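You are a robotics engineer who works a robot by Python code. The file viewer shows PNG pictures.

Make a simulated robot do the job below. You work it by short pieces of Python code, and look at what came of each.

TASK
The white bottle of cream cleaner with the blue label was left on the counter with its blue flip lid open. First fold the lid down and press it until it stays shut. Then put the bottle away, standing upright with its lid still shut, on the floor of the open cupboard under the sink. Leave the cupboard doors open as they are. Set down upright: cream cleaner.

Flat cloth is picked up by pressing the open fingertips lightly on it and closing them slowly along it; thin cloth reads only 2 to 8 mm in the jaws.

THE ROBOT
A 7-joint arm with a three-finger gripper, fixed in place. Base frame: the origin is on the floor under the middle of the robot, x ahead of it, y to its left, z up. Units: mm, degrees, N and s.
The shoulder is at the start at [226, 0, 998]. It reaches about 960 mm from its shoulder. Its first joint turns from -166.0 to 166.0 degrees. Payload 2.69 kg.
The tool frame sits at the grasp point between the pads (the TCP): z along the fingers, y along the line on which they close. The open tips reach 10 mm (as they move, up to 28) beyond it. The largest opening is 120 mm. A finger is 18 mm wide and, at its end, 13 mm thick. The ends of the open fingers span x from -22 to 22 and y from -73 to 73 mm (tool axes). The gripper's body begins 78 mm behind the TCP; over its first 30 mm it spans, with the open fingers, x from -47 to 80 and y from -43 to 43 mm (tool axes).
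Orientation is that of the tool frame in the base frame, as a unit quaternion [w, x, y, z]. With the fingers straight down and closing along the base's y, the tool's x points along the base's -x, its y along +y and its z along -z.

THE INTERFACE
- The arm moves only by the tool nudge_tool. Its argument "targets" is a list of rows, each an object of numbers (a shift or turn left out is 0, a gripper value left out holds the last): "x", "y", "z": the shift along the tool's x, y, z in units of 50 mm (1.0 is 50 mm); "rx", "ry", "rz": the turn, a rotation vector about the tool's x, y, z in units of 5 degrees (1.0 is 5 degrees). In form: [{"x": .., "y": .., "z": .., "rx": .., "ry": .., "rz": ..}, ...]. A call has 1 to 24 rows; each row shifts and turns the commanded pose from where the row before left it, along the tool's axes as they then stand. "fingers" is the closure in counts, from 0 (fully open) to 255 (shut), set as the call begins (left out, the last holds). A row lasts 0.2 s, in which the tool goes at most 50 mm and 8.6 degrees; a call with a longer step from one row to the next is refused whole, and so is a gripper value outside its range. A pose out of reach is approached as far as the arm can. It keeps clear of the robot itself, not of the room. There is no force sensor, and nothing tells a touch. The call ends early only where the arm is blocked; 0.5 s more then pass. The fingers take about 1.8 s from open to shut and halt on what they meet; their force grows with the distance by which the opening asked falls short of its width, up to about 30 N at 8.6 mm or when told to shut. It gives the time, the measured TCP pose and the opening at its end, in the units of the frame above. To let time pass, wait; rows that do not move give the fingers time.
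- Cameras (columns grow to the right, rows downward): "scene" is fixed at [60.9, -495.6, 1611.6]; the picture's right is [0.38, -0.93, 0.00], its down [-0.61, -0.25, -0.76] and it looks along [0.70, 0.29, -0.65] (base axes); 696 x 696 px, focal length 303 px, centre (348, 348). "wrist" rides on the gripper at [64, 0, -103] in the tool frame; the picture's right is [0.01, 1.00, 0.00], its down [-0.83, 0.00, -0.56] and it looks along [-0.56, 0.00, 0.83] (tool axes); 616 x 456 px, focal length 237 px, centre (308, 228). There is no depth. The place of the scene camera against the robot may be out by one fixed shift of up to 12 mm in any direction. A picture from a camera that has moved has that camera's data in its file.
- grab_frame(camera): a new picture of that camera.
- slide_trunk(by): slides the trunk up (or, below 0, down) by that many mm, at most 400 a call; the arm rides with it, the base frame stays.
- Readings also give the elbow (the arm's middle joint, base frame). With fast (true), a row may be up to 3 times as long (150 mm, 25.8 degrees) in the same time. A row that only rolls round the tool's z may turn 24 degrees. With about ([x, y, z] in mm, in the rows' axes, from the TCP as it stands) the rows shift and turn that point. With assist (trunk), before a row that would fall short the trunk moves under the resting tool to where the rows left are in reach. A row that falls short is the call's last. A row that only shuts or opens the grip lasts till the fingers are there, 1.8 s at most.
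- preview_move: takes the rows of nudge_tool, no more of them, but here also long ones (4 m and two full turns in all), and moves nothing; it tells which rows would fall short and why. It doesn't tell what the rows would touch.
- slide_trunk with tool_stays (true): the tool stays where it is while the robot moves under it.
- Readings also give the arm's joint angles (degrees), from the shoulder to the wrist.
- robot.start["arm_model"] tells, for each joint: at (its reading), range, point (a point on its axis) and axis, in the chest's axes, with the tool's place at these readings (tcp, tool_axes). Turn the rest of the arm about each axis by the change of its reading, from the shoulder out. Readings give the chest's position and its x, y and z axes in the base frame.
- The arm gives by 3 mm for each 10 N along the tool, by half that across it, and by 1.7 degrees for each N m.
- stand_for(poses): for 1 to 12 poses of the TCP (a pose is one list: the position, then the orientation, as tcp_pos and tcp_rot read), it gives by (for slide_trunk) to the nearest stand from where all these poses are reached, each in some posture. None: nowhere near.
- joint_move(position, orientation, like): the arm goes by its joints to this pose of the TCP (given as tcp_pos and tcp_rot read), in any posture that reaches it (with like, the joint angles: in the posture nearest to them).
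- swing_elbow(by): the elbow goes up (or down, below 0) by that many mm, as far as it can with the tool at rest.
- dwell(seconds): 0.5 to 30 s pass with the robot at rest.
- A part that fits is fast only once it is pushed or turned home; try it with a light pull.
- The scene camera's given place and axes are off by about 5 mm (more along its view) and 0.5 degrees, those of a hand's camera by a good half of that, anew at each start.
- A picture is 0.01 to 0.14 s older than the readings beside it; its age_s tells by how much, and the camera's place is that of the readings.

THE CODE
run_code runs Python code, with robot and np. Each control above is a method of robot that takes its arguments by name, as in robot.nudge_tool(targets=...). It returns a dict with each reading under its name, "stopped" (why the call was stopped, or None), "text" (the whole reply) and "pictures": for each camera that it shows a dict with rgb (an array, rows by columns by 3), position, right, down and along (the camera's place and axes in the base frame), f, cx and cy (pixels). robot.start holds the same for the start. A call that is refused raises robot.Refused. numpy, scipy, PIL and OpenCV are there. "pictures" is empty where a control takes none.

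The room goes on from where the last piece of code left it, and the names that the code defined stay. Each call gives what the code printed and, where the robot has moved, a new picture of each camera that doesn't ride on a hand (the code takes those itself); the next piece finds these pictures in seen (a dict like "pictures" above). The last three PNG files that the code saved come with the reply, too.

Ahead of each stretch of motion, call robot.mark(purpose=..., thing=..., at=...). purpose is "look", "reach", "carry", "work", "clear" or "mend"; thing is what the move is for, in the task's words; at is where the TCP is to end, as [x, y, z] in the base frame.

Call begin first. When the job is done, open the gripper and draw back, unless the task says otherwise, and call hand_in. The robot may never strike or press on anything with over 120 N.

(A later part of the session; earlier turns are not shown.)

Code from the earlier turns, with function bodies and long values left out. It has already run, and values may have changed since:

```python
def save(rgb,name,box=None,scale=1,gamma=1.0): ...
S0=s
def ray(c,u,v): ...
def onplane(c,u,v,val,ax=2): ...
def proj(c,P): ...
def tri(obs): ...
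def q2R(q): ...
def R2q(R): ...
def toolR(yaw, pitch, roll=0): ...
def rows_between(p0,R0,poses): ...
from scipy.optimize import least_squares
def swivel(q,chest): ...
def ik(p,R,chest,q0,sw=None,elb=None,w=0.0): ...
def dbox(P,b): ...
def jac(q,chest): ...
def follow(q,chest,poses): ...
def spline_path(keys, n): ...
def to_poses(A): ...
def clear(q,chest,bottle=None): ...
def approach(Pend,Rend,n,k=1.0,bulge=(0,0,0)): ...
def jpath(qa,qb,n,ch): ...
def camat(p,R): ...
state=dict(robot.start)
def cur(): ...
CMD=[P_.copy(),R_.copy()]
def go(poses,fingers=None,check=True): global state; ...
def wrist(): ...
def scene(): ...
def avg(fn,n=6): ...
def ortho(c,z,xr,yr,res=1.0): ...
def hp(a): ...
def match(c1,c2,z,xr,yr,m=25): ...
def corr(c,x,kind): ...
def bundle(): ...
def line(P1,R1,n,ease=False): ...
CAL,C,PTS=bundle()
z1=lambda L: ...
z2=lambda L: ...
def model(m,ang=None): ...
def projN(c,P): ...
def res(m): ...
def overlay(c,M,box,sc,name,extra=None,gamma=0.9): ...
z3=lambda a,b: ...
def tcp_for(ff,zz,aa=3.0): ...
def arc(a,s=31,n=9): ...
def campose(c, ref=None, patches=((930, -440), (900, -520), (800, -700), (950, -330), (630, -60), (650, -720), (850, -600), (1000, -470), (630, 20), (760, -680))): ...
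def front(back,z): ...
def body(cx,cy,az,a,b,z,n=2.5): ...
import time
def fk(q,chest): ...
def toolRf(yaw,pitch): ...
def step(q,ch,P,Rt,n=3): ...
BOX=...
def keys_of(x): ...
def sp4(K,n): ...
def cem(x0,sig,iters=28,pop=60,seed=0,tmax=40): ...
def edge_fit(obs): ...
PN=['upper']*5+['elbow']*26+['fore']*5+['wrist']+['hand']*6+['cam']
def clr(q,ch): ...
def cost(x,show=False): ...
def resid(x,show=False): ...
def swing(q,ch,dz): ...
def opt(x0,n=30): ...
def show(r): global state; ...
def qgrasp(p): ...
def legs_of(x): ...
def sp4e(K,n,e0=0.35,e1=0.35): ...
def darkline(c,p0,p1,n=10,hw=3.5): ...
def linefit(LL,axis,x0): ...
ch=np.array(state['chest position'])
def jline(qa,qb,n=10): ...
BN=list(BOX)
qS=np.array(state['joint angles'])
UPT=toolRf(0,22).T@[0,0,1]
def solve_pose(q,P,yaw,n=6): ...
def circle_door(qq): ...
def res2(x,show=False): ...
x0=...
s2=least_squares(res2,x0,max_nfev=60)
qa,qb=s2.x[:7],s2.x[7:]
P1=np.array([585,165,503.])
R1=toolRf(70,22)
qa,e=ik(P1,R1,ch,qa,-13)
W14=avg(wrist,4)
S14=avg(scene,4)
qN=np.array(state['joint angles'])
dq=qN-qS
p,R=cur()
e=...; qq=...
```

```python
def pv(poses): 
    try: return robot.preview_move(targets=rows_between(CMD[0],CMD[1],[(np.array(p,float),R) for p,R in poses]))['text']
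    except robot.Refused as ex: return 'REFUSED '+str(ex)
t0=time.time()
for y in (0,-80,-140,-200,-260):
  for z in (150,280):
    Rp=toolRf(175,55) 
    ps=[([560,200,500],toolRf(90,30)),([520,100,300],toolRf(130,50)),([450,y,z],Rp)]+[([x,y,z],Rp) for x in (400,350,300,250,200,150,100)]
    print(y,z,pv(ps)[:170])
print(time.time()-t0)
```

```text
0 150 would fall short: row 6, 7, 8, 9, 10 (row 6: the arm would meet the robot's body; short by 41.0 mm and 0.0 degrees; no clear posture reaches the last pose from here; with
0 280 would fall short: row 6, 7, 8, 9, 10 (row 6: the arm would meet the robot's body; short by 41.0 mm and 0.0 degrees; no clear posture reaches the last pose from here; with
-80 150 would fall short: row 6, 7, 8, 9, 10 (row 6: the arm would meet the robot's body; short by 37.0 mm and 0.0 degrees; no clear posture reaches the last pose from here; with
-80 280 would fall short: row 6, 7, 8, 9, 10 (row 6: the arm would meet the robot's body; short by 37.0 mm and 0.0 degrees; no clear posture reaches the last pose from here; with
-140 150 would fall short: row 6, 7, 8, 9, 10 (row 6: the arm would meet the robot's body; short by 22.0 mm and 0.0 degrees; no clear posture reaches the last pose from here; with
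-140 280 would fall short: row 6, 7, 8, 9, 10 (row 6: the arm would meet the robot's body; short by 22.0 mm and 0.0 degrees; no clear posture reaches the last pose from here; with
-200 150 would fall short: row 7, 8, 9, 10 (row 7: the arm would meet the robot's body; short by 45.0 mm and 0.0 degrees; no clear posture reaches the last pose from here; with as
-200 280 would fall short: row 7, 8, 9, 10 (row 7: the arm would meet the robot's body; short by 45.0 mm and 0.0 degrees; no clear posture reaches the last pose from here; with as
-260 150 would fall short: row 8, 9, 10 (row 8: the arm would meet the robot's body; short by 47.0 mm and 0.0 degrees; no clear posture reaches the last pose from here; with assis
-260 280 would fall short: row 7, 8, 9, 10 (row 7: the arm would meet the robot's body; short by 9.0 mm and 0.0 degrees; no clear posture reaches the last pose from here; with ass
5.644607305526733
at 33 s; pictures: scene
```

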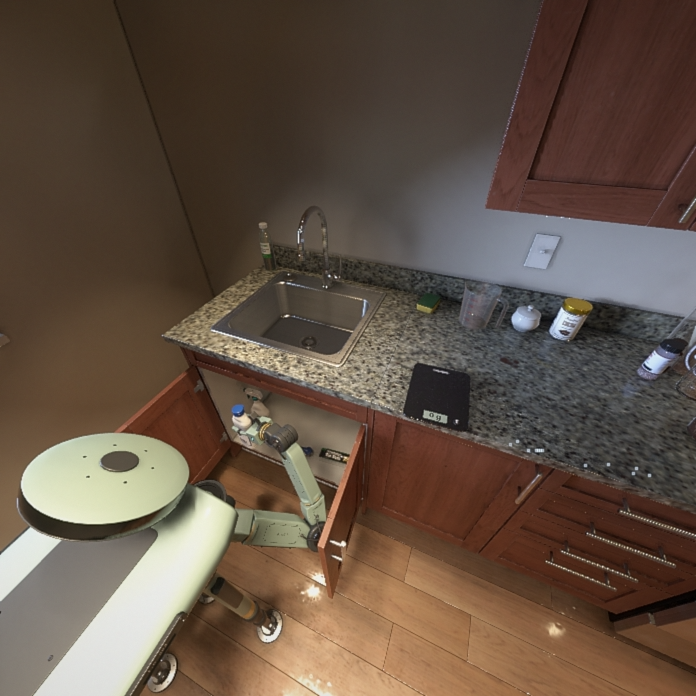

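```python
import re
for y in (0,-140):
  for z in (50,200,300,330,360,390,420,450):
    Rp=toolRf(175,55)
    ps=[([560,200,500],toolRf(90,30)),([560,100,300],toolRf(130,50)),([480,y,z],Rp)]+[([x,y,z],Rp) for x in (400,350,300,250,200,150)]
    print(y,z,pv(ps)[:125])
# from above, fingers straight down, beside the robot
for x,y in ((200,-200),(100,-250),(0,-280),(250,-250),(230,-230)):
    Rp=toolRf(90,90)
    ps=[([520,-200,400],toolRf(60,60)),([350,-400,400],Rp),([x,y-100,420],Rp),([x,y,420],Rp),([x,y,100],Rp)]
    print(x,y,pv(ps)[:125])
```

```text
0 50 would fall short: row 6, 7, 8, 9 (row 6: the arm would meet the robot's body; short by 40.0 mm and 0.0 degrees; no clear post
0 200 would fall short: row 6, 7, 8, 9 (row 6: the arm would meet the robot's body; short by 40.0 mm and 0.0 degrees; no clear post
0 300 would fall short: row 6, 7, 8, 9 (row 6: the arm would meet the robot's body; short by 40.0 mm and 0.0 degrees; no clear post
0 330 would fall short: row 6, 7, 8, 9 (row 6: joint 4 at its end (1 is at the shoulder); short by 40.0 mm and 0.0 degrees; no clea
0 360 would fall short: row 6, 7, 8, 9 (row 6: joint 4 at its end (1 is at the shoulder); short by 51.0 mm and 0.0 degrees; no clea
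0 390 would fall short: row 5, 6, 7, 8, 9 (row 5: joint 4 at its end (1 is at the shoulder); short by 9.0 mm and 0.0 degrees; no cl
0 420 would fall short: row 5, 6, 7, 8, 9 (row 5: joint 4 at its end (1 is at the shoulder); short by 12.0 mm and 0.0 degrees; no c
0 450 would fall short: row 5, 6, 7, 8, 9 (row 5: joint 4 at its end (1 is at the shoulder); short by 14.0 mm and 0.0 degrees; no c
-140 50 would fall short: row 6, 7, 8, 9 (row 6: the arm would meet the robot's body; short by 24.0 mm and 0.0 degrees; no clear post
-140 200 would fall short: row 6, 7, 8, 9 (row 6: the arm would meet the robot's body; short by 23.0 mm and 0.0 degrees; no clear post
-140 300 would fall short: row 6, 7, 8, 9 (row 6: the arm would meet the robot's body; short by 23.0 mm and 0.0 degrees; no clear post
-140 330 would fall short: row 6, 7, 8, 9 (row 6: the arm would meet the robot's body; short by 23.0 mm and 0.0 degrees; no clear post
-140 360 would fall short: row 6, 7, 8, 9 (row 6: the arm would meet the robot's body; short by 23.0 mm and 0.0 degrees; no clear post
-140 390 would fall short: row 6, 7, 8, 9 (row 6: the arm would meet the robot's body; short by 23.0 mm and 0.0 degrees; no clear post
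-140 420 would fall short: row 6, 7, 8, 9 (row 6: the arm would meet the robot's body; short by 23.0 mm and 0.0 degrees; no clear post
-140 450 would fall short: row 6, 7, 8, 9 (row 6: the arm would meet the robot's body; short by 23.0 mm and 0.0 degrees; no clear post
200 -200 would fall short: row 2, 3, 4, 5 (row 2: the arm would meet the robot's body; short by 184.0 mm and 30.0 degrees; no clear po
100 -250 would fall short: row 2, 3, 4, 5 (row 2: the arm would meet the robot's body; short by 184.0 mm and 30.0 degrees; no clear po
0 -280 would fall short: row 2, 3, 4, 5 (row 2: the arm would meet the robot's body; short by 184.0 mm and 30.0 degrees; no clear po
250 -250 would fall short: row 2, 3, 4, 5 (row 2: the arm would meet the robot's body; short by 184.0 mm and 30.0 degrees; no clear po
230 -230 would fall short: row 2, 3, 4, 5 (row 2: the arm would meet the robot's body; short by 184.0 mm and 30.0 degrees; no clear po
at 33 s; pictures: scene
```

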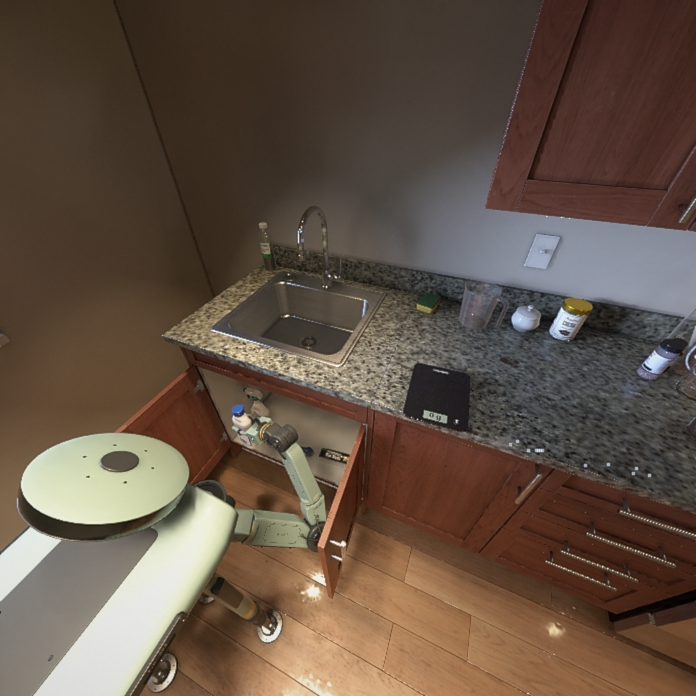

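```python
ch=np.array(state['chest position']);qN=np.array(state['joint angles'])
def report(q,ch_,tag=''):
    D,Db,bd,E=clr(q,ch_);k=np.unravel_index(D.argmin(),D.shape);print(tag,q.round(0),'E',E.round(0),'rad',round(np.hypot(*E[:2])),'door',round(D[:,2].min()),'|',round(D.min()),PN[k[0]],BN[k[1]],'| bottle',round(Db.min()),BN[Db.argmin()],'| body',round(bd))
q=qN.copy();SW={}
for i in range(1,7):
    q=swing(q,ch,-10);SW[-10*i]=q.copy();report(q,ch,-10*i)
for sl in (150,205):
    ch2=ch-[0,0,sl];q=SW[-50].copy();print('slide',sl)
    Kc=np.array([[*(CMD[0]-[0,0,sl]),81],[620,131,(626-sl+365)/2+2,72],[700,135,368,63],[770,138,348,56],[804,139,333,53],[818,140,312,52]])
    for a in sp4e(Kc,12):
        q=step(q,ch2,a[:3],toolRf(a[3],22));report(q,ch2,a.round(0))
    for z in (295,280): q=step(q,ch2,np.array([818,140,z]),toolRf(52,22));report(q,ch2,z)
    for bk,z in ((40,290),(80,305),(120,330)): q=step(q,ch2,np.array([818-bk*.616,140-bk*.788,z]),toolRf(52,22));report(q,ch2,('back',bk))
```

```text
-10 [ 63.  46. -46. 143. -73.  82. -10.] E [ 374. -235.  407.] rad 442 door 5 | 5 elbow doorR | bottle 41 apron | body 119
-20 [ 60.  44. -43. 143. -74.  85.  -9.] E [ 382. -220.  397.] rad 441 door 21 | 21 elbow doorR | bottle 41 apron | body 123
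-30 [ 56.  42. -38. 143. -76.  89.  -8.] E [ 391. -201.  387.] rad 439 door 40 | 40 elbow doorR | bottle 41 apron | body 127
-40 [ 50.  39. -33. 143. -77.  93.  -7.] E [ 401. -179.  377.] rad 439 door 64 | 56 wrist apron | bottle 41 apron | body 130
-50 [ 42.  36. -24. 143. -79.  99.  -6.] E [ 413. -149.  367.] rad 439 door 95 | 56 wrist apron | bottle 41 apron | body 131
-60 [ 23.  34.  -5. 143. -82. 110.  -4.] E [437. -85. 357.] rad 445 door 158 | 56 wrist apron | bottle 41 apron | body 131
slide 150
[544. 127. 470.  80.] [ 42.  36. -25. 142. -80.  99.  -8.] E [ 412. -145.  214.] rad 437 door 99 | 80 upper legR | bottle 170 apron | body 139
[566. 128. 457.  78.] [ 41.  34. -26. 140. -85.  99. -11.] E [ 406. -137.  206.] rad 428 door 108 | 80 upper legR | bottle 164 brush | body 151
[593. 130. 440.  75.] [ 41.  31. -28. 138. -91.  98. -14.] E [ 399. -127.  197.] rad 418 door 117 | 80 upper legR | bottle 135 brush | body 168
[620. 131. 422.  72.] [ 40.  29. -29. 136. -96.  97. -17.] E [ 392. -118.  189.] rad 409 door 126 | 80 upper legR | bottle 107 brush | body 185
[647. 132. 403.  69.] [  40.   27.  -31.  133. -101.   95.  -20.] E [ 385. -109.  182.] rad 400 door 134 | 80 upper legR | bottle 81 brush | body 200
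[673. 134. 383.  66.] [  39.   26.  -32.  131. -106.   92.  -23.] E [ 379. -100.  176.] rad 392 door 142 | 80 upper legR | bottle 60 brush | body 217
[700. 135. 368.  63.] [  38.   25.  -33.  128. -110.   89.  -25.] E [378. -95. 174.] rad 390 door 147 | 81 upper legR | bottle 45 brush | body 232
[731. 136. 359.  60.] [  37.   26.  -33.  124. -114.   86.  -26.] E [384. -94. 176.] rad 396 door 148 | 82 upper legR | bottle 36 brush | body 248
[762. 138. 351.  57.] [  35.   27.  -34.  120. -117.   82.  -26.] E [393. -93. 181.] rad 404 door 149 | 84 upper legR | bottle 28 brush | body 261
[794. 139. 339.  54.] [  33.   29.  -34.  115. -120.   78.  -26.] E [402. -92. 185.] rad 412 door 151 | 85 upper legR | bottle 16 brush | body 275
[812. 139. 323.  52.] [  32.   28.  -34.  112. -122.   75.  -28.] E [402. -88. 185.] rad 412 door 154 | 86 upper legR | bottle 8 brush | body 285
[818. 140. 312.  52.] [  32.   28.  -34.  111. -122.   74.  -29.] E [400. -86. 182.] rad 409 door 156 | 85 upper legR | bottle 14 brush | body 289
295 [  33.   26.  -35.  110. -122.   73.  -31.] E [391. -81. 176.] rad 399 door 161 | 71 hand brush | bottle 13 cfloor | body 294
280 [  33.   24.  -35.  109. -122.   72.  -33.] E [383. -78. 171.] rad 391 door 164 | 56 hand brush | bottle 0 cfloor | body 299
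('back', 40) [  37.   22.  -34.  114. -120.   77.  -34.] E [367. -82. 165.] rad 376 door 160 | 66 hand brush | bottle 0 brush | body 288
('back', 80) [  41.   21.  -32.  118. -117.   82.  -34.] E [356. -88. 162.] rad 367 door 154 | 79 upper legR | bottle 0 brush | body 271
('back', 120) [  44.   22.  -29.  122. -113.   87.  -32.] E [ 353. -100.  164.] rad 367 door 123 | 77 upper legR | bottle 7 brush | body 249
slide 205
[545. 127. 418.  80.] [ 42.  36. -25. 142. -80.  99.  -7.] E [ 414. -147.  161.] rad 439 door 97 | 80 upper legR | bottle 148 cfloor | body 139
[567. 128. 411.  78.] [ 41.  36. -26. 140. -84.  98.  -9.] E [ 414. -143.  159.] rad 438 door 102 | 81 upper legR | bottle 129 brush | body 151
[595. 130. 403.  75.] [ 40.  35. -27. 137. -89.  97. -11.] E [ 414. -137.  156.] rad 436 door 108 | 81 upper legR | bottle 103 brush | body 166
[624. 131. 394.  72.] [ 39.  35. -28. 135. -94.  96. -13.] E [ 414. -132.  154.] rad 434 door 112 | 82 upper legR | bottle 80 brush | body 180
[652. 133. 384.  68.] [ 38.  34. -29. 132. -99.  94. -15.] E [ 414. -127.  152.] rad 433 door 117 | 83 upper legR | bottle 62 brush | body 193
[680. 134. 375.  65.] [  37.   34.  -30.  130. -104.   91.  -16.] E [ 416. -123.  150.] rad 433 door 121 | 83 upper legR | bottle 52 brush | body 207
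[708. 135. 366.  62.] [  36.   34.  -31.  127. -108.   89.  -17.] E [ 418. -119.  151.] rad 435 door 125 | 84 upper legR | bottle 43 brush | body 222
[737. 137. 358.  59.] [  35.   35.  -32.  123. -112.   86.  -18.] E [ 424. -116.  153.] rad 439 door 128 | 86 upper legR | bottle 35 brush | body 235
[766. 138. 349.  56.] [  34.   35.  -32.  120. -115.   83.  -18.] E [ 429. -112.  156.] rad 444 door 131 | 87 upper legR | bottle 26 brush | body 247
[796. 139. 338.  54.] [  32.   36.  -33.  116. -118.   80.  -19.] E [ 435. -109.  158.] rad 448 door 135 | 88 upper legR | bottle 15 brush | body 261
[813. 140. 323.  52.] [  32.   35.  -33.  113. -120.   77.  -21.] E [ 433. -104.  155.] rad 446 door 139 | 88 upper legR | bottle 9 brush | body 269
[818. 140. 312.  52.] [  32.   34.  -34.  112. -121.   76.  -22.] E [ 430. -102.  152.] rad 442 door 141 | 88 hand brush | bottle 14 brush | body 273
295 [  32.   32.  -34.  112. -121.   75.  -24.] E [420. -98. 144.] rad 432 door 145 | 71 hand brush | bottle 13 cfloor | body 278
280 [  32.   31.  -35.  111. -121.   75.  -26.] E [412. -94. 137.] rad 423 door 149 | 56 hand brush | bottle 0 cfloor | body 282
('back', 40) [  36.   29.  -33.  116. -119.   79.  -26.] E [ 397. -102.  131.] rad 410 door 141 | 66 hand brush | bottle 0 brush | body 269
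('back', 80) [  40.   28.  -31.  120. -115.   84.  -26.] E [ 388. -112.  129.] rad 403 door 131 | 80 upper legR | bottle 0 brush | body 251
('back', 120) [  43.   29.  -29.  123. -111.   88.  -24.] E [ 385. -127.  134.] rad 406 door 117 | 78 upper legR | bottle 7 brush | body 230
at 33 s; pictures: none, as the robot has not moved
```

```python
robot.mark(purpose='mend',thing='elbow off the right cupboard door, cream cleaner in hand',at=[float(v) for v in CMD[0]])
r=robot.swing_elbow(by=-52);show(r)
q=np.array(state['joint angles']);ch=np.array(state['chest position']);report(q,ch);report(q,ch-[0,0,195]);print(cur()[0]-CMD[0])
S15=avg(scene,4);save(np.hstack([S0['rgb'][415:605,270:385],S15['rgb'][415:605,270:385]]),'b.png',None,6,0.7)
```

```text
t 33.9 None tcp [534.4, 125.9, 626.0] grip 44.6 q [55.0, 41.2, -37.8, 142.7, -75.7, 89.4, -7.7] elbow [392.3, -199.2, 386.2] chest [125.6, 0.5, 637.9] [-215.0, 398.0]
 [ 55.  41. -38. 143. -76.  89.  -8.] E [ 391. -198.  385.] rad 439 door 43 | 43 elbow doorR | bottle 41 apron | body 127
 [ 55.  41. -38. 143. -76.  89.  -8.] E [ 391. -198.  190.] rad 439 door 43 | 43 elbow doorR | bottle 164 cfloor | body 127
[ 0.  -0.1  0.1]
at 34 s; pictures: scene, b.png
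```

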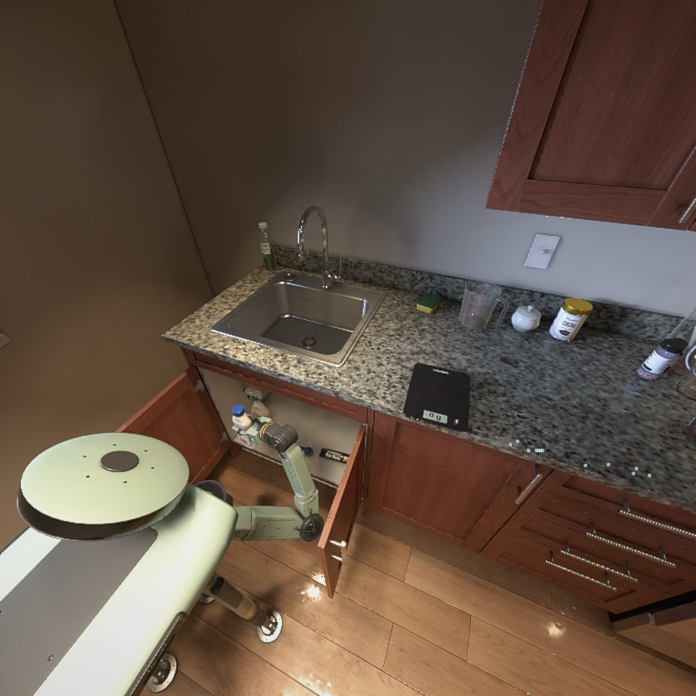

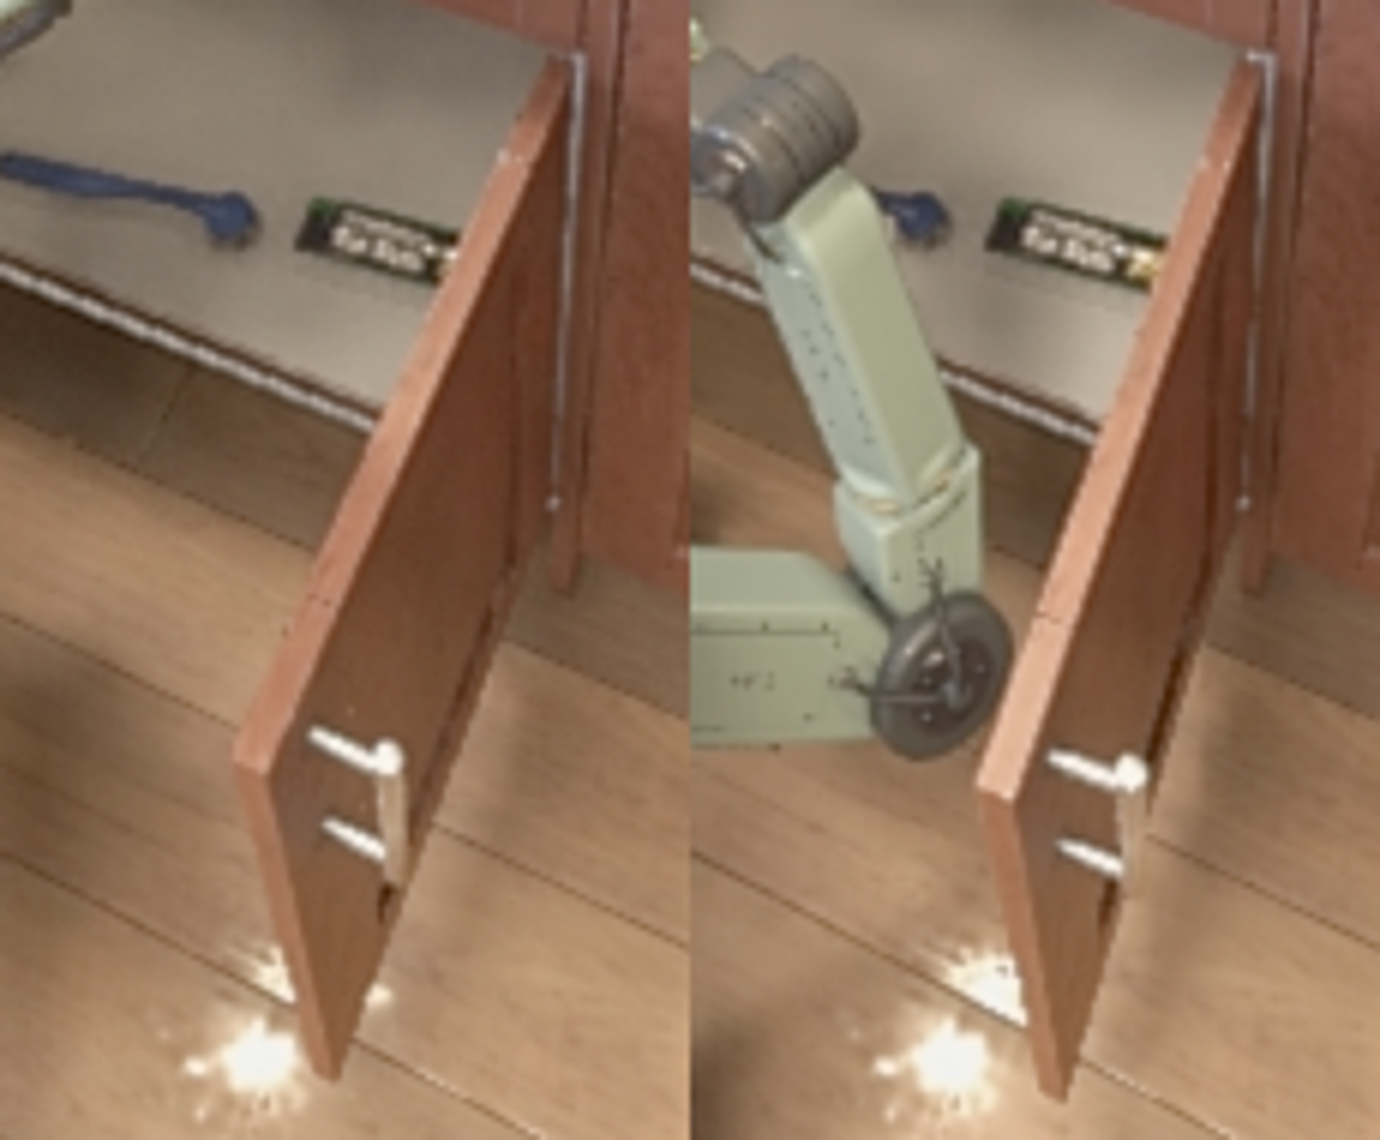

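```python
print(state['text'])
CMD[0],CMD[1]=cur()
def timed(poses,n=3):
    ts=[]
    for i in range(n):
        t0=time.time();s_=pv(poses);ts.append(time.time()-t0)
    return round(min(ts),3),s_[:110]
q=np.array(state['joint angles']);yw=80.8
for dz in (0,-10,-20,-30,-40,-50,-60,-80,-100,-140,-180):
    ps=[(CMD[0]+np.array([0,0,dz])*t,CMD[1]) for t in np.linspace(0,1,7)[1:]];qq=q.copy()
    for P,R in ps: qq=step(qq,ch,P,R)
    E=fk(qq,ch)[2][3];print(dz,qq.round(0),E.round(0),round(np.hypot(*E[:2])),timed(ps))
```

```text
time: 33.9
tcp_pos: [534.4, 125.9, 626.0]
tcp_rot: [-0.366, 0.635, 0.531, 0.424]
grip_width: 44.6
joint angles: [55.0, 41.2, -37.8, 142.7, -75.7, 89.4, -7.7]
elbow: [392.3, -199.2, 386.2]
out of reach, approached as far as the arm can: row 1
trunk travel left (down, up): [-215.0, 398.0]
chest position: [125.6, 0.5, 637.9]
chest axes: [[1.0, -0.0001, -0.0004], [0.0001, 1.0, -0.0001], [0.0004, 0.0001, 1.0]]
0 [ 55.  41. -38. 143. -75.  89.  -8.] [ 391. -199.  386.] 439 (0.175, 'every row is in reach')
-10 [ 56.  39. -39. 143. -76.  90.  -9.] [ 384. -193.  376.] 430 (0.179, 'every row is in reach')
-20 [ 56.  37. -40. 143. -77.  91. -11.] [ 376. -186.  367.] 420 (0.201, 'every row is in reach')
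-30 [ 57.  35. -41. 144. -78.  92. -12.] [ 369. -178.  358.] 409 (0.202, 'every row is in reach')
-40 [ 58.  33. -42. 144. -80.  93. -14.] [ 361. -170.  349.] 399 (0.207, 'every row is in reach')
-50 [ 59.  30. -43. 144. -81.  94. -15.] [ 353. -162.  341.] 388 (0.207, 'every row is in reach')
-60 [ 59.  28. -44. 144. -82.  95. -17.] [ 344. -153.  333.] 377 (0.205, 'every row is in reach')
-80 [ 61.  24. -46. 144. -84.  98. -20.] [ 328. -133.  318.] 354 (0.221, 'every row is in reach')
-100 [ 63.  19. -47. 144. -87. 100. -24.] [ 312. -111.  305.] 331 (0.214, 'every row is in reach')
-140 [ 66.   9. -50. 143. -92. 107. -32.] [282. -60. 286.] 288 (0.213, 'every row is in reach')
-180 [ 69.  -1. -50. 141. -98. 113. -42.] [257.  -6. 278.] 257 (0.238, 'every row is in reach')
at 34 s; pictures: scene
```

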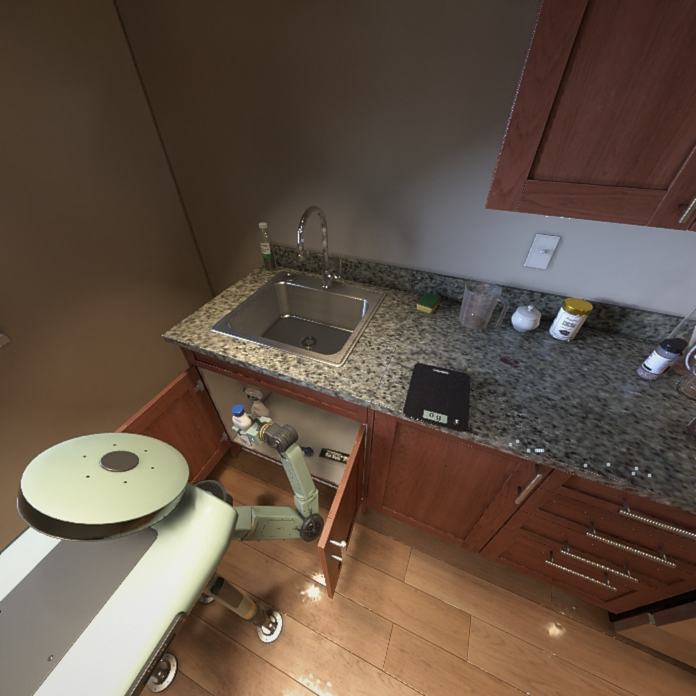

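```python
Sh=ch+[100,0,0]
for hdg in (0,-30,-50,-80):
    def straight(a,L=716):
        d=np.array([np.cos(np.radians(hdg))*np.sin(np.radians(a)),np.sin(np.radians(hdg))*np.sin(np.radians(a)),-np.cos(np.radians(a))])
        R=toolRf(hdg+25,-5);return Sh+d*L+R[:,2]*235.4,R
    angs=list(range(60,19,-2))
    ps=[([800,100,600],toolRf(50,10)),straight(80,650)]+[straight(a) for a in angs]
    s_=pv(ps);m=re.search(r'\(row (\d+):([^;]*);([^;]*);',s_)
    if m:
        i=int(m.group(1))-3;qq,e=ik(*straight(angs[i]),ch,np.array([-hdg,angs[i]+8,-170,25,0,40,0.]),180);print(hdg,'line angle',angs[i],m.group(2),m.group(3),'(elbow can add about %.1f)'%np.degrees(np.arccos(716/723.4)))
    else: print(hdg,s_[:200])
```

```text
0 line angle 30  the arm would meet the robot's body  short by 25.0 mm and 0.0 degrees (elbow can add about 8.2)
-30 line angle 36  the arm would meet the robot's body  short by 23.0 mm and 0.0 degrees (elbow can add about 8.2)
-50 line angle 42  the arm would meet the robot's body  short by 25.0 mm and 0.0 degrees (elbow can add about 8.2)
-80 line angle 20  the arm would meet the robot's body  short by 559.0 mm and 60.0 degrees (elbow can add about 8.2)
at 34 s; pictures: scene
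```

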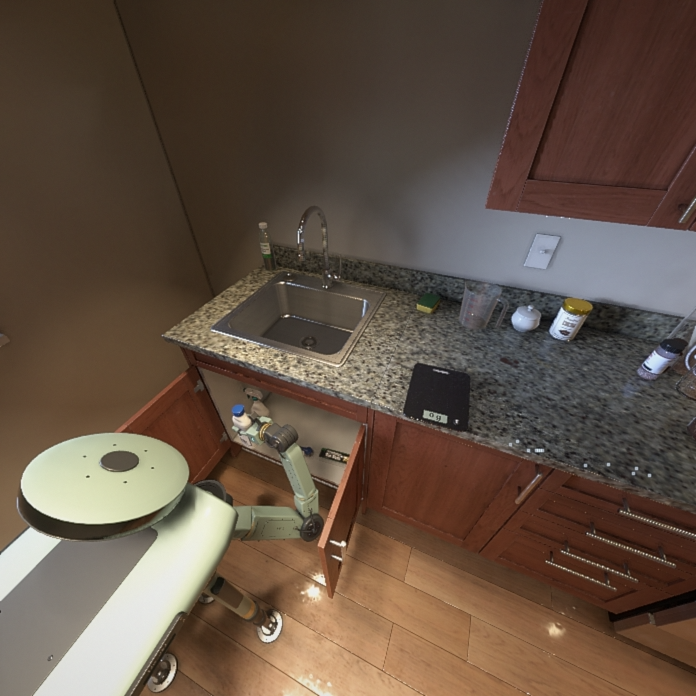

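```python
def margins(q,ch_):
    p,R,pts,_=fk(q,ch_);v=pts[3]-pts[1];ang=np.degrees(np.arctan2(np.hypot(*v[:2]),-v[2]));h=abs(np.degrees(np.arctan2(v[1],v[0])))
    return ang-(35.8+0.2*h),q[1]-(31+0.185*abs(q[0]))
def circ(q,ch_):
    p,R,pts,_=fk(q,ch_);S,E,W=pts[1],pts[3],pts[5];n=(W-S)/np.linalg.norm(W-S);c=S+n*((E-S)@n);return c[1]-np.linalg.norm(E-c)*np.sqrt(1-n[1]**2)
def rep(q,ch_,tag):
    D,Db,bd,E=clr(q,ch_);dd=D[:,2].min();D[:,-3:-1]=999;D[:,[BN.index('legR'),BN.index('legL')]]=999;k=np.unravel_index(D.argmin(),D.shape)
    print(tag,q.round(0),'E',E.round(0),'m %.1f %.1f'%margins(q,ch_),'circ',round(circ(q,ch_)),'door',round(dd),'|',round(D.min()),PN[k[0]],BN[k[1]],'| btl',round(Db.min()),BN[Db.argmin()])
q0_=np.array(state['joint angles']);sl=212;ch2=ch-[0,0,sl];rep(q0_,ch2,'start')
for yf,Yf in ((22,170),(35,170),(50,150)):
    q=q0_.copy();print('final yaw',yf)
    Kc=np.array([[*(CMD[0]-[0,0,sl]),81],[620,140,414,81-(81-yf)*.28],[720,155,395,81-(81-yf)*.65],[795,Yf-2,360,yf+3],[822,Yf,330,yf]])
    for a in sp4e(Kc,11):
        q=step(q,ch2,a[:3],toolRf(a[3],22));rep(q,ch2,a.round(0))
    for z in (305,280): q=step(q,ch2,np.array([822,Yf,z]),toolRf(yf,22));rep(q,ch2,z)
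    for bk,z in ((50,295),(110,335)): q=step(q,ch2,np.array([822-bk*np.cos(np.radians(yf)),Yf-bk*np.sin(np.radians(yf)),z]),toolRf(yf,22));rep(q,ch2,('back',bk))
```

```text
start [ 55.  41. -38. 143. -76.  89.  -8.] E [ 391. -198.  173.] m -0.1 0.0 circ -359 door 43 | 43 elbow doorR | btl 148 cfloor
final yaw 22
[546. 128. 414.  79.] [ 54.  42. -38. 142. -78.  89.  -8.] E [ 395. -199.  176.] m 0.6 0.7 circ -358 door 43 | 43 elbow doorR | btl 144 cfloor
[573. 132. 414.  74.] [ 53.  43. -39. 141. -84.  87.  -6.] E [ 401. -198.  180.] m 1.6 1.8 circ -355 door 43 | 43 elbow doorR | btl 127 brush
[606. 138. 414.  67.] [ 52.  44. -41. 140. -93.  85.  -3.] E [ 410. -196.  185.] m 3.0 3.3 circ -351 door 45 | 45 elbow doorR | btl 106 brush
[639. 143. 413.  61.] [  50.   45.  -43.  139. -101.   83.    1.] E [ 419. -193.  189.] m 4.4 4.7 circ -344 door 49 | 49 elbow doorR | btl 93 brush
[671. 148. 408.  54.] [  48.   45.  -45.  138. -111.   81.    6.] E [ 428. -186.  191.] m 5.2 5.6 circ -336 door 56 | 56 elbow doorR | btl 85 brush
[702. 152. 400.  47.] [  46.   46.  -48.  136. -122.   80.   10.] E [ 436. -177.  191.] m 5.7 6.2 circ -324 door 64 | 64 elbow doorR | btl 77 brush
[733. 157. 391.  40.] [  43.   46.  -50.  135. -132.   80.   15.] E [ 445. -166.  192.] m 6.4 7.0 circ -309 door 75 | 75 elbow doorR | btl 68 brush
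[762. 163. 379.  32.] [  39.   46.  -53.  132. -144.   80.   21.] E [ 455. -151.  191.] m 7.0 7.7 circ -288 door 90 | 90 elbow doorR | btl 56 brush
[791. 168. 363.  26.] [  36.   45.  -55.  128. -153.   79.   25.] E [ 461. -137.  188.] m 7.0 7.8 circ -266 door 105 | 96 hand spray | btl 40 brush
[813. 169. 342.  23.] [  35.   44.  -56.  125. -158.   77.   26.] E [ 458. -128.  181.] m 5.8 6.5 circ -253 door 113 | 84 hand spray | btl 21 brush
[822. 170. 330.  22.] [  35.   43.  -57.  123. -160.   75.   26.] E [ 455. -125.  176.] m 4.8 5.6 circ -249 door 116 | 80 hand spray | btl 19 brush
305 [  37.   40.  -59.  123. -162.   72.   24.] E [ 439. -121.  160.] m 1.0 1.8 circ -248 door 120 | 80 hand spray | btl 18 brush
280 [  39.   36.  -62.  123. -164.   69.   23.] E [ 421. -117.  145.] m -2.9 -2.0 circ -247 door 124 | 56 hand brush | btl 0 cfloor
('back', 50) [  44.   33.  -63.  132. -163.   75.   21.] E [ 397. -121.  132.] m -7.4 -6.4 circ -274 door 120 | 71 hand brush | btl 0 brush
('back', 110) [  47.   34.  -61.  143. -159.   85.   22.] E [ 394. -135.  136.] m -6.9 -6.0 circ -302 door 108 | 108 elbow doorR | btl 12 brush
final yaw 35
[546. 128. 414.  79.] [ 54.  42. -38. 142. -78.  89.  -9.] E [ 395. -199.  176.] m 0.7 0.8 circ -358 door 43 | 43 elbow doorR | btl 144 cfloor
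[573. 132. 414.  75.] [ 53.  43. -39. 140. -83.  87.  -7.] E [ 403. -197.  180.] m 1.8 2.0 circ -355 door 44 | 44 elbow doorR | btl 127 brush
[606. 138. 414.  70.] [ 51.  44. -41. 138. -90.  85.  -6.] E [ 412. -195.  186.] m 3.3 3.6 circ -350 door 46 | 46 elbow doorR | btl 106 brush
[639. 143. 413.  65.] [ 50.  45. -42. 136. -97.  83.  -3.] E [ 421. -192.  191.] m 4.7 5.0 circ -344 door 49 | 49 elbow doorR | btl 93 brush
[671. 148. 408.  60.] [  48.   46.  -44.  134. -104.   81.   -1.] E [ 429. -187.  192.] m 5.5 5.8 circ -336 door 55 | 55 elbow doorR | btl 85 brush
[703. 152. 400.  54.] [  46.   46.  -46.  132. -112.   79.    2.] E [ 435. -180.  192.] m 5.9 6.3 circ -326 door 62 | 62 elbow doorR | btl 77 brush
[734. 157. 391.  49.] [  44.   46.  -48.  130. -120.   77.    5.] E [ 442. -171.  192.] m 6.3 6.8 circ -314 door 71 | 71 elbow doorR | btl 68 brush
[765. 163. 378.  43.] [  41.   46.  -50.  128. -129.   75.    8.] E [ 449. -159.  190.] m 6.4 6.9 circ -299 door 82 | 82 elbow doorR | btl 55 brush
[793. 168. 361.  38.] [  39.   45.  -51.  124. -137.   73.   10.] E [ 452. -148.  186.] m 6.0 6.5 circ -284 door 94 | 94 elbow doorR | btl 38 brush
[814. 170. 341.  36.] [  38.   43.  -53.  122. -141.   71.   10.] E [ 449. -139.  178.] m 4.6 5.2 circ -274 door 103 | 97 hand spray | btl 21 brush
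[822. 170. 330.  35.] [  38.   42.  -53.  120. -142.   69.   10.] E [ 447. -136.  174.] m 3.7 4.3 circ -270 door 106 | 94 hand spray | btl 19 brush
305 [  39.   39.  -55.  120. -144.   67.    8.] E [ 431. -131.  159.] m 0.0 0.7 circ -270 door 111 | 81 hand brush | btl 18 brush
280 [  41.   36.  -57.  119. -145.   65.    5.] E [ 415. -125.  144.] m -3.6 -3.0 circ -269 door 118 | 56 hand brush | btl 0 cfloor
('back', 50) [  47.   32.  -58.  128. -142.   70.    4.] E [ 389. -133.  132.] m -8.0 -7.4 circ -299 door 111 | 71 hand brush | btl 0 brush
('back', 110) [  53.   33.  -55.  137. -136.   79.    6.] E [ 379. -153.  136.] m -8.0 -7.5 circ -331 door 91 | 91 elbow doorR | btl 12 brush
final yaw 50
[546. 128. 414.  80.] [ 54.  42. -38. 141. -77.  89.  -9.] E [ 396. -199.  177.] m 0.8 0.9 circ -357 door 43 | 43 elbow doorR | btl 144 cfloor
[572. 132. 414.  77.] [ 53.  43. -39. 139. -81.  88.  -9.] E [ 404. -197.  181.] m 2.1 2.3 circ -354 door 44 | 44 elbow doorR | btl 127 brush
[606. 138. 414.  74.] [ 51.  44. -40. 136. -86.  86.  -9.] E [ 415. -195.  188.] m 3.8 4.0 circ -348 door 47 | 47 elbow doorR | btl 107 brush
[638. 143. 413.  70.] [ 49.  46. -41. 133. -91.  84.  -8.] E [ 425. -192.  194.] m 5.4 5.7 circ -342 door 50 | 50 elbow doorR | btl 93 brush
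[671. 150. 408.  66.] [ 47.  46. -43. 130. -97.  81.  -8.] E [ 433. -186.  196.] m 6.4 6.7 circ -333 door 56 | 56 elbow doorR | btl 85 brush
[703. 154. 400.  63.] [  45.   47.  -44.  127. -102.   79.   -8.] E [ 440. -180.  197.] m 6.9 7.3 circ -324 door 62 | 62 elbow doorR | btl 77 brush
[735. 154. 390.  59.] [  44.   47.  -45.  124. -107.   77.   -8.] E [ 445. -175.  198.] m 7.3 7.7 circ -316 door 67 | 67 elbow doorR | btl 67 brush
[767. 150. 377.  56.] [  43.   47.  -46.  120. -110.   74.   -9.] E [ 447. -170.  196.] m 7.2 7.6 circ -308 door 72 | 72 elbow doorR | btl 54 brush
[796. 148. 359.  53.] [  42.   46.  -47.  116. -114.   72.  -10.] E [ 448. -163.  192.] m 6.7 7.1 circ -299 door 78 | 78 elbow doorR | btl 36 brush
[814. 149. 340.  51.] [  41.   44.  -48.  114. -117.   69.  -11.] E [ 446. -156.  186.] m 5.5 5.9 circ -292 door 85 | 85 elbow doorR | btl 20 brush
[822. 150. 330.  50.] [  41.   44.  -48.  113. -118.   68.  -11.] E [ 444. -153.  182.] m 4.7 5.1 circ -289 door 89 | 89 elbow doorR | btl 19 brush
305 [  42.   41.  -50.  113. -119.   67.  -14.] E [ 431. -147.  167.] m 1.4 1.8 circ -288 door 95 | 81 hand brush | btl 18 brush
280 [  43.   38.  -51.  112. -120.   66.  -17.] E [ 418. -141.  154.] m -1.8 -1.4 circ -287 door 102 | 56 hand brush | btl 0 cfloor
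('back', 50) [  49.   35.  -50.  118. -117.   71.  -18.] E [ 395. -154.  146.] m -5.0 -4.6 circ -316 door 90 | 71 hand brush | btl 0 brush
('back', 110) [  55.   37.  -47.  124. -110.   78.  -16.] E [ 383. -178.  153.] m -4.5 -4.1 circ -342 door 64 | 64 elbow doorR | btl 12 brush
at 34 s; pictures: none, as the robot has not moved
```

```python
robot.mark(purpose='carry',thing='cream cleaner',at=[855,172,283])
r=robot.slide_trunk(by=-210);show(r)
CMD[0]=CMD[0]+[0,0,-210];print(cur()[0]-CMD[0])
W16=avg(wrist,4);C['W16']=corr(W16,CAL,'W');save(W16['rgb'],'a.png',None,2,0.8)
ch=np.array(state['chest position']);q=np.array(state['joint angles']);rep(q,ch,'now')
Kc=np.array([[*CMD[0],80.8],[615,139,421,71],[715,155,403,52],[790,167,366,36]])
pc=sp4e(Kc,10,0.6,0.4)
for a in pc:
    q=step(q,ch,a[:3],toolRf(a[3],22));rep(q,ch,a.round(0))
psC=[(a[:3],toolRf(a[3],22)) for a in pc]
print(timed(psC,5),timed([(CMD[0]+[6*i,3*i,4*i],CMD[1]) for i in range(1,11)],5),timed([(CMD[0]+[0,0,-6*i],CMD[1]) for i in range(1,11)],5))
```

```text
t 34.5 None tcp [534.2, 127.0, 623.8] grip 44.6 q [55.1, 41.0, -38.1, 142.8, -75.9, 89.4, -7.9] elbow [392.1, -200.6, 382.0] chest [125.7, 0.5, 637.9] [-214.0, 400.0]
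[ -0.2   1.1 207.8]
now [ 55.  41. -38. 143. -76.  89.  -8.] E [ 391. -198.  384.] m -0.3 -0.2 circ -359 door 44 | 44 elbow doorR | btl 41 apron
[555. 129. 418.  79.] [  75.   -5.  -56.  138. -104.  113.  -49.] E [252.  17. 278.] m -37.4 -49.5 circ -354 door 163 | 163 wrist doorR | btl 144 brush
[585. 134. 420.  75.] [  74.   -0.  -59.  135. -106.  105.  -47.] E [259.  -7. 278.] m -32.7 -44.9 circ -349 door 173 | 173 wrist doorR | btl 123 brush
[617. 139. 421.  71.] [  72.    4.  -61.  133. -109.   97.  -44.] E [268. -28. 280.] m -34.6 -40.5 circ -344 door 183 | 175 wrist apron | btl 107 brush
[648. 144. 419.  66.] [  69.    6.  -62.  131. -113.   90.  -42.] E [274. -40. 282.] m -33.7 -37.7 circ -337 door 196 | 174 wrist apron | btl 97 brush
[677. 149. 413.  60.] [  67.    7.  -63.  130. -119.   84.  -39.] E [279. -44. 283.] m -32.8 -36.1 circ -329 door 197 | 177 wrist apron | btl 90 brush
[705. 153. 406.  54.] [  64.    8.  -64.  128. -125.   77.  -35.] E [283. -46. 284.] m -31.8 -34.7 circ -318 door 195 | 164 hand spray | btl 83 brush
[733. 158. 397.  48.] [  61.   10.  -64.  125. -131.   71.  -31.] E [289. -50. 285.] m -30.5 -32.8 circ -306 door 191 | 145 hand spray | btl 74 brush
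[759. 162. 385.  43.] [  58.   11.  -65.  122. -138.   65.  -26.] E [296. -51. 287.] m -29.2 -31.2 circ -291 door 190 | 127 hand spray | btl 62 brush
[780. 165. 373.  38.] [  55.   11.  -65.  120. -144.   60.  -21.] E [301. -52. 288.] m -28.0 -29.7 circ -277 door 190 | 113 hand spray | btl 50 brush
[790. 167. 366.  36.] [  53.   12.  -64.  118. -147.   57.  -18.] E [305. -52. 289.] m -27.3 -28.9 circ -270 door 190 | 106 hand spray | btl 43 brush
(0.219, 'every row is in reach') (0.204, 'every row is in reach') (0.245, 'every row is in reach')
at 35 s; pictures: scene, a.png
```

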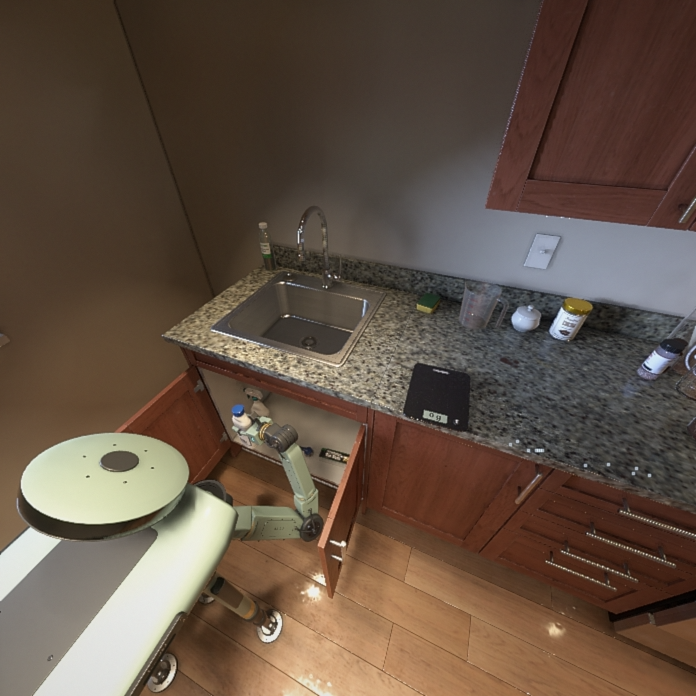

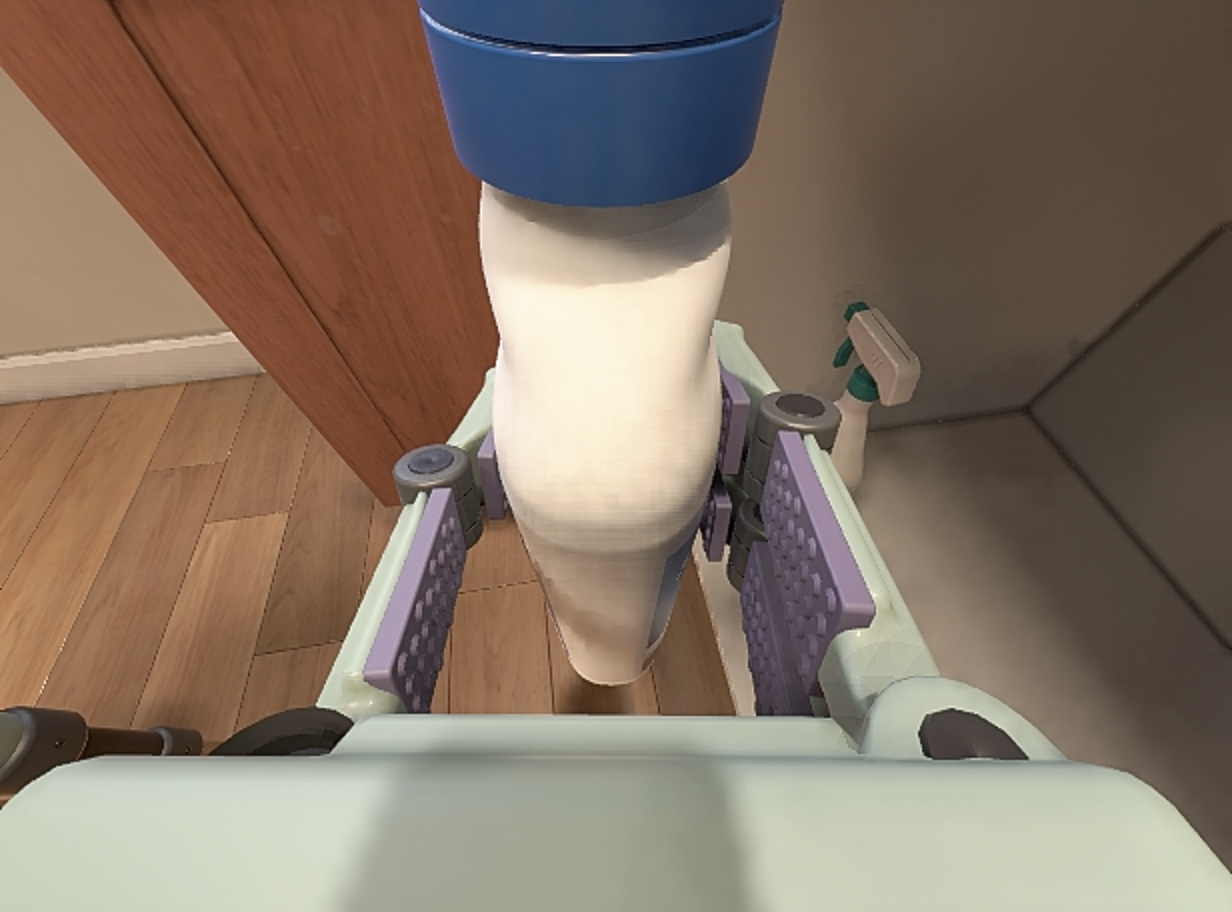

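```python
CMD[0]=CMD[0]+[0,0,208.5]
print(state['text'])
for P,yaw in (([822,170,283],30),([822,170,283],50),([860,170,283],30),([700,150,380],60),([534,126,420],81)):
    print(P,yaw,robot.stand_for(poses=[[*map(float,P),*map(float,R2q(toolRf(yaw,22)))]])['text'])
```

```text
time: 34.5
tcp_pos: [534.2, 127.0, 623.8]
tcp_rot: [-0.366, 0.636, 0.532, 0.423]
grip_width: 44.6
joint angles: [55.1, 41.0, -38.1, 142.8, -75.9, 89.4, -7.9]
elbow: [392.1, -200.6, 382.0]
out of reach, approached as far as the arm can: row 1 (row 1: the arm would meet the robot's body; short by 209.0 mm and 0.0 degrees)
trunk travel left (down, up): [-214.0, 400.0]
chest position: [125.7, 0.5, 637.9]
chest axes: [[1.0, 0.0, -0.0005], [0.0, 1.0, -0.0001], [0.0005, 0.0001, 1.0]]
[822, 170, 283] 30 by: 0.0
[822, 170, 283] 50 by: 0.0
[860, 170, 283] 30 by: 0.0
[700, 150, 380] 60 by: 200.0
[534, 126, 420] 81 by: 100.0
at 35 s; pictures: scene
```

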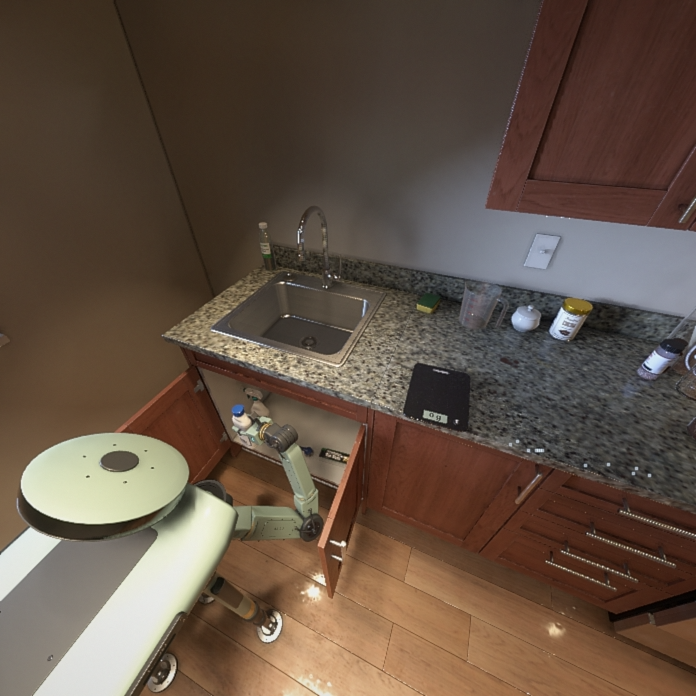

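```python
def ok(P,R):
    t=robot.stand_for(poses=[[*map(float,P),*map(float,R2q(R))]])['text'];return 'None' not in t and 'by:' in t and 'nowhere' not in t
t0=time.time();print(robot.stand_for(poses=[[180,-180,300,*map(float,R2q(toolRf(135,60)))]])['text'],time.time()-t0)
lo,hi=380,620
for i in range(6):
    m=(lo+hi)/2
    if ok([190,-190,m],toolRf(135,45)): hi=m
    else: lo=m
print('top: tcp z',lo,hi,'-> tip',lo-27*.707-22*.707,time.time()-t0)
```

```text
by: None 0.19667267799377441
top: tcp z 488.75 492.5 -> tip 454.107 1.3136041164398193
at 35 s; pictures: scene
```

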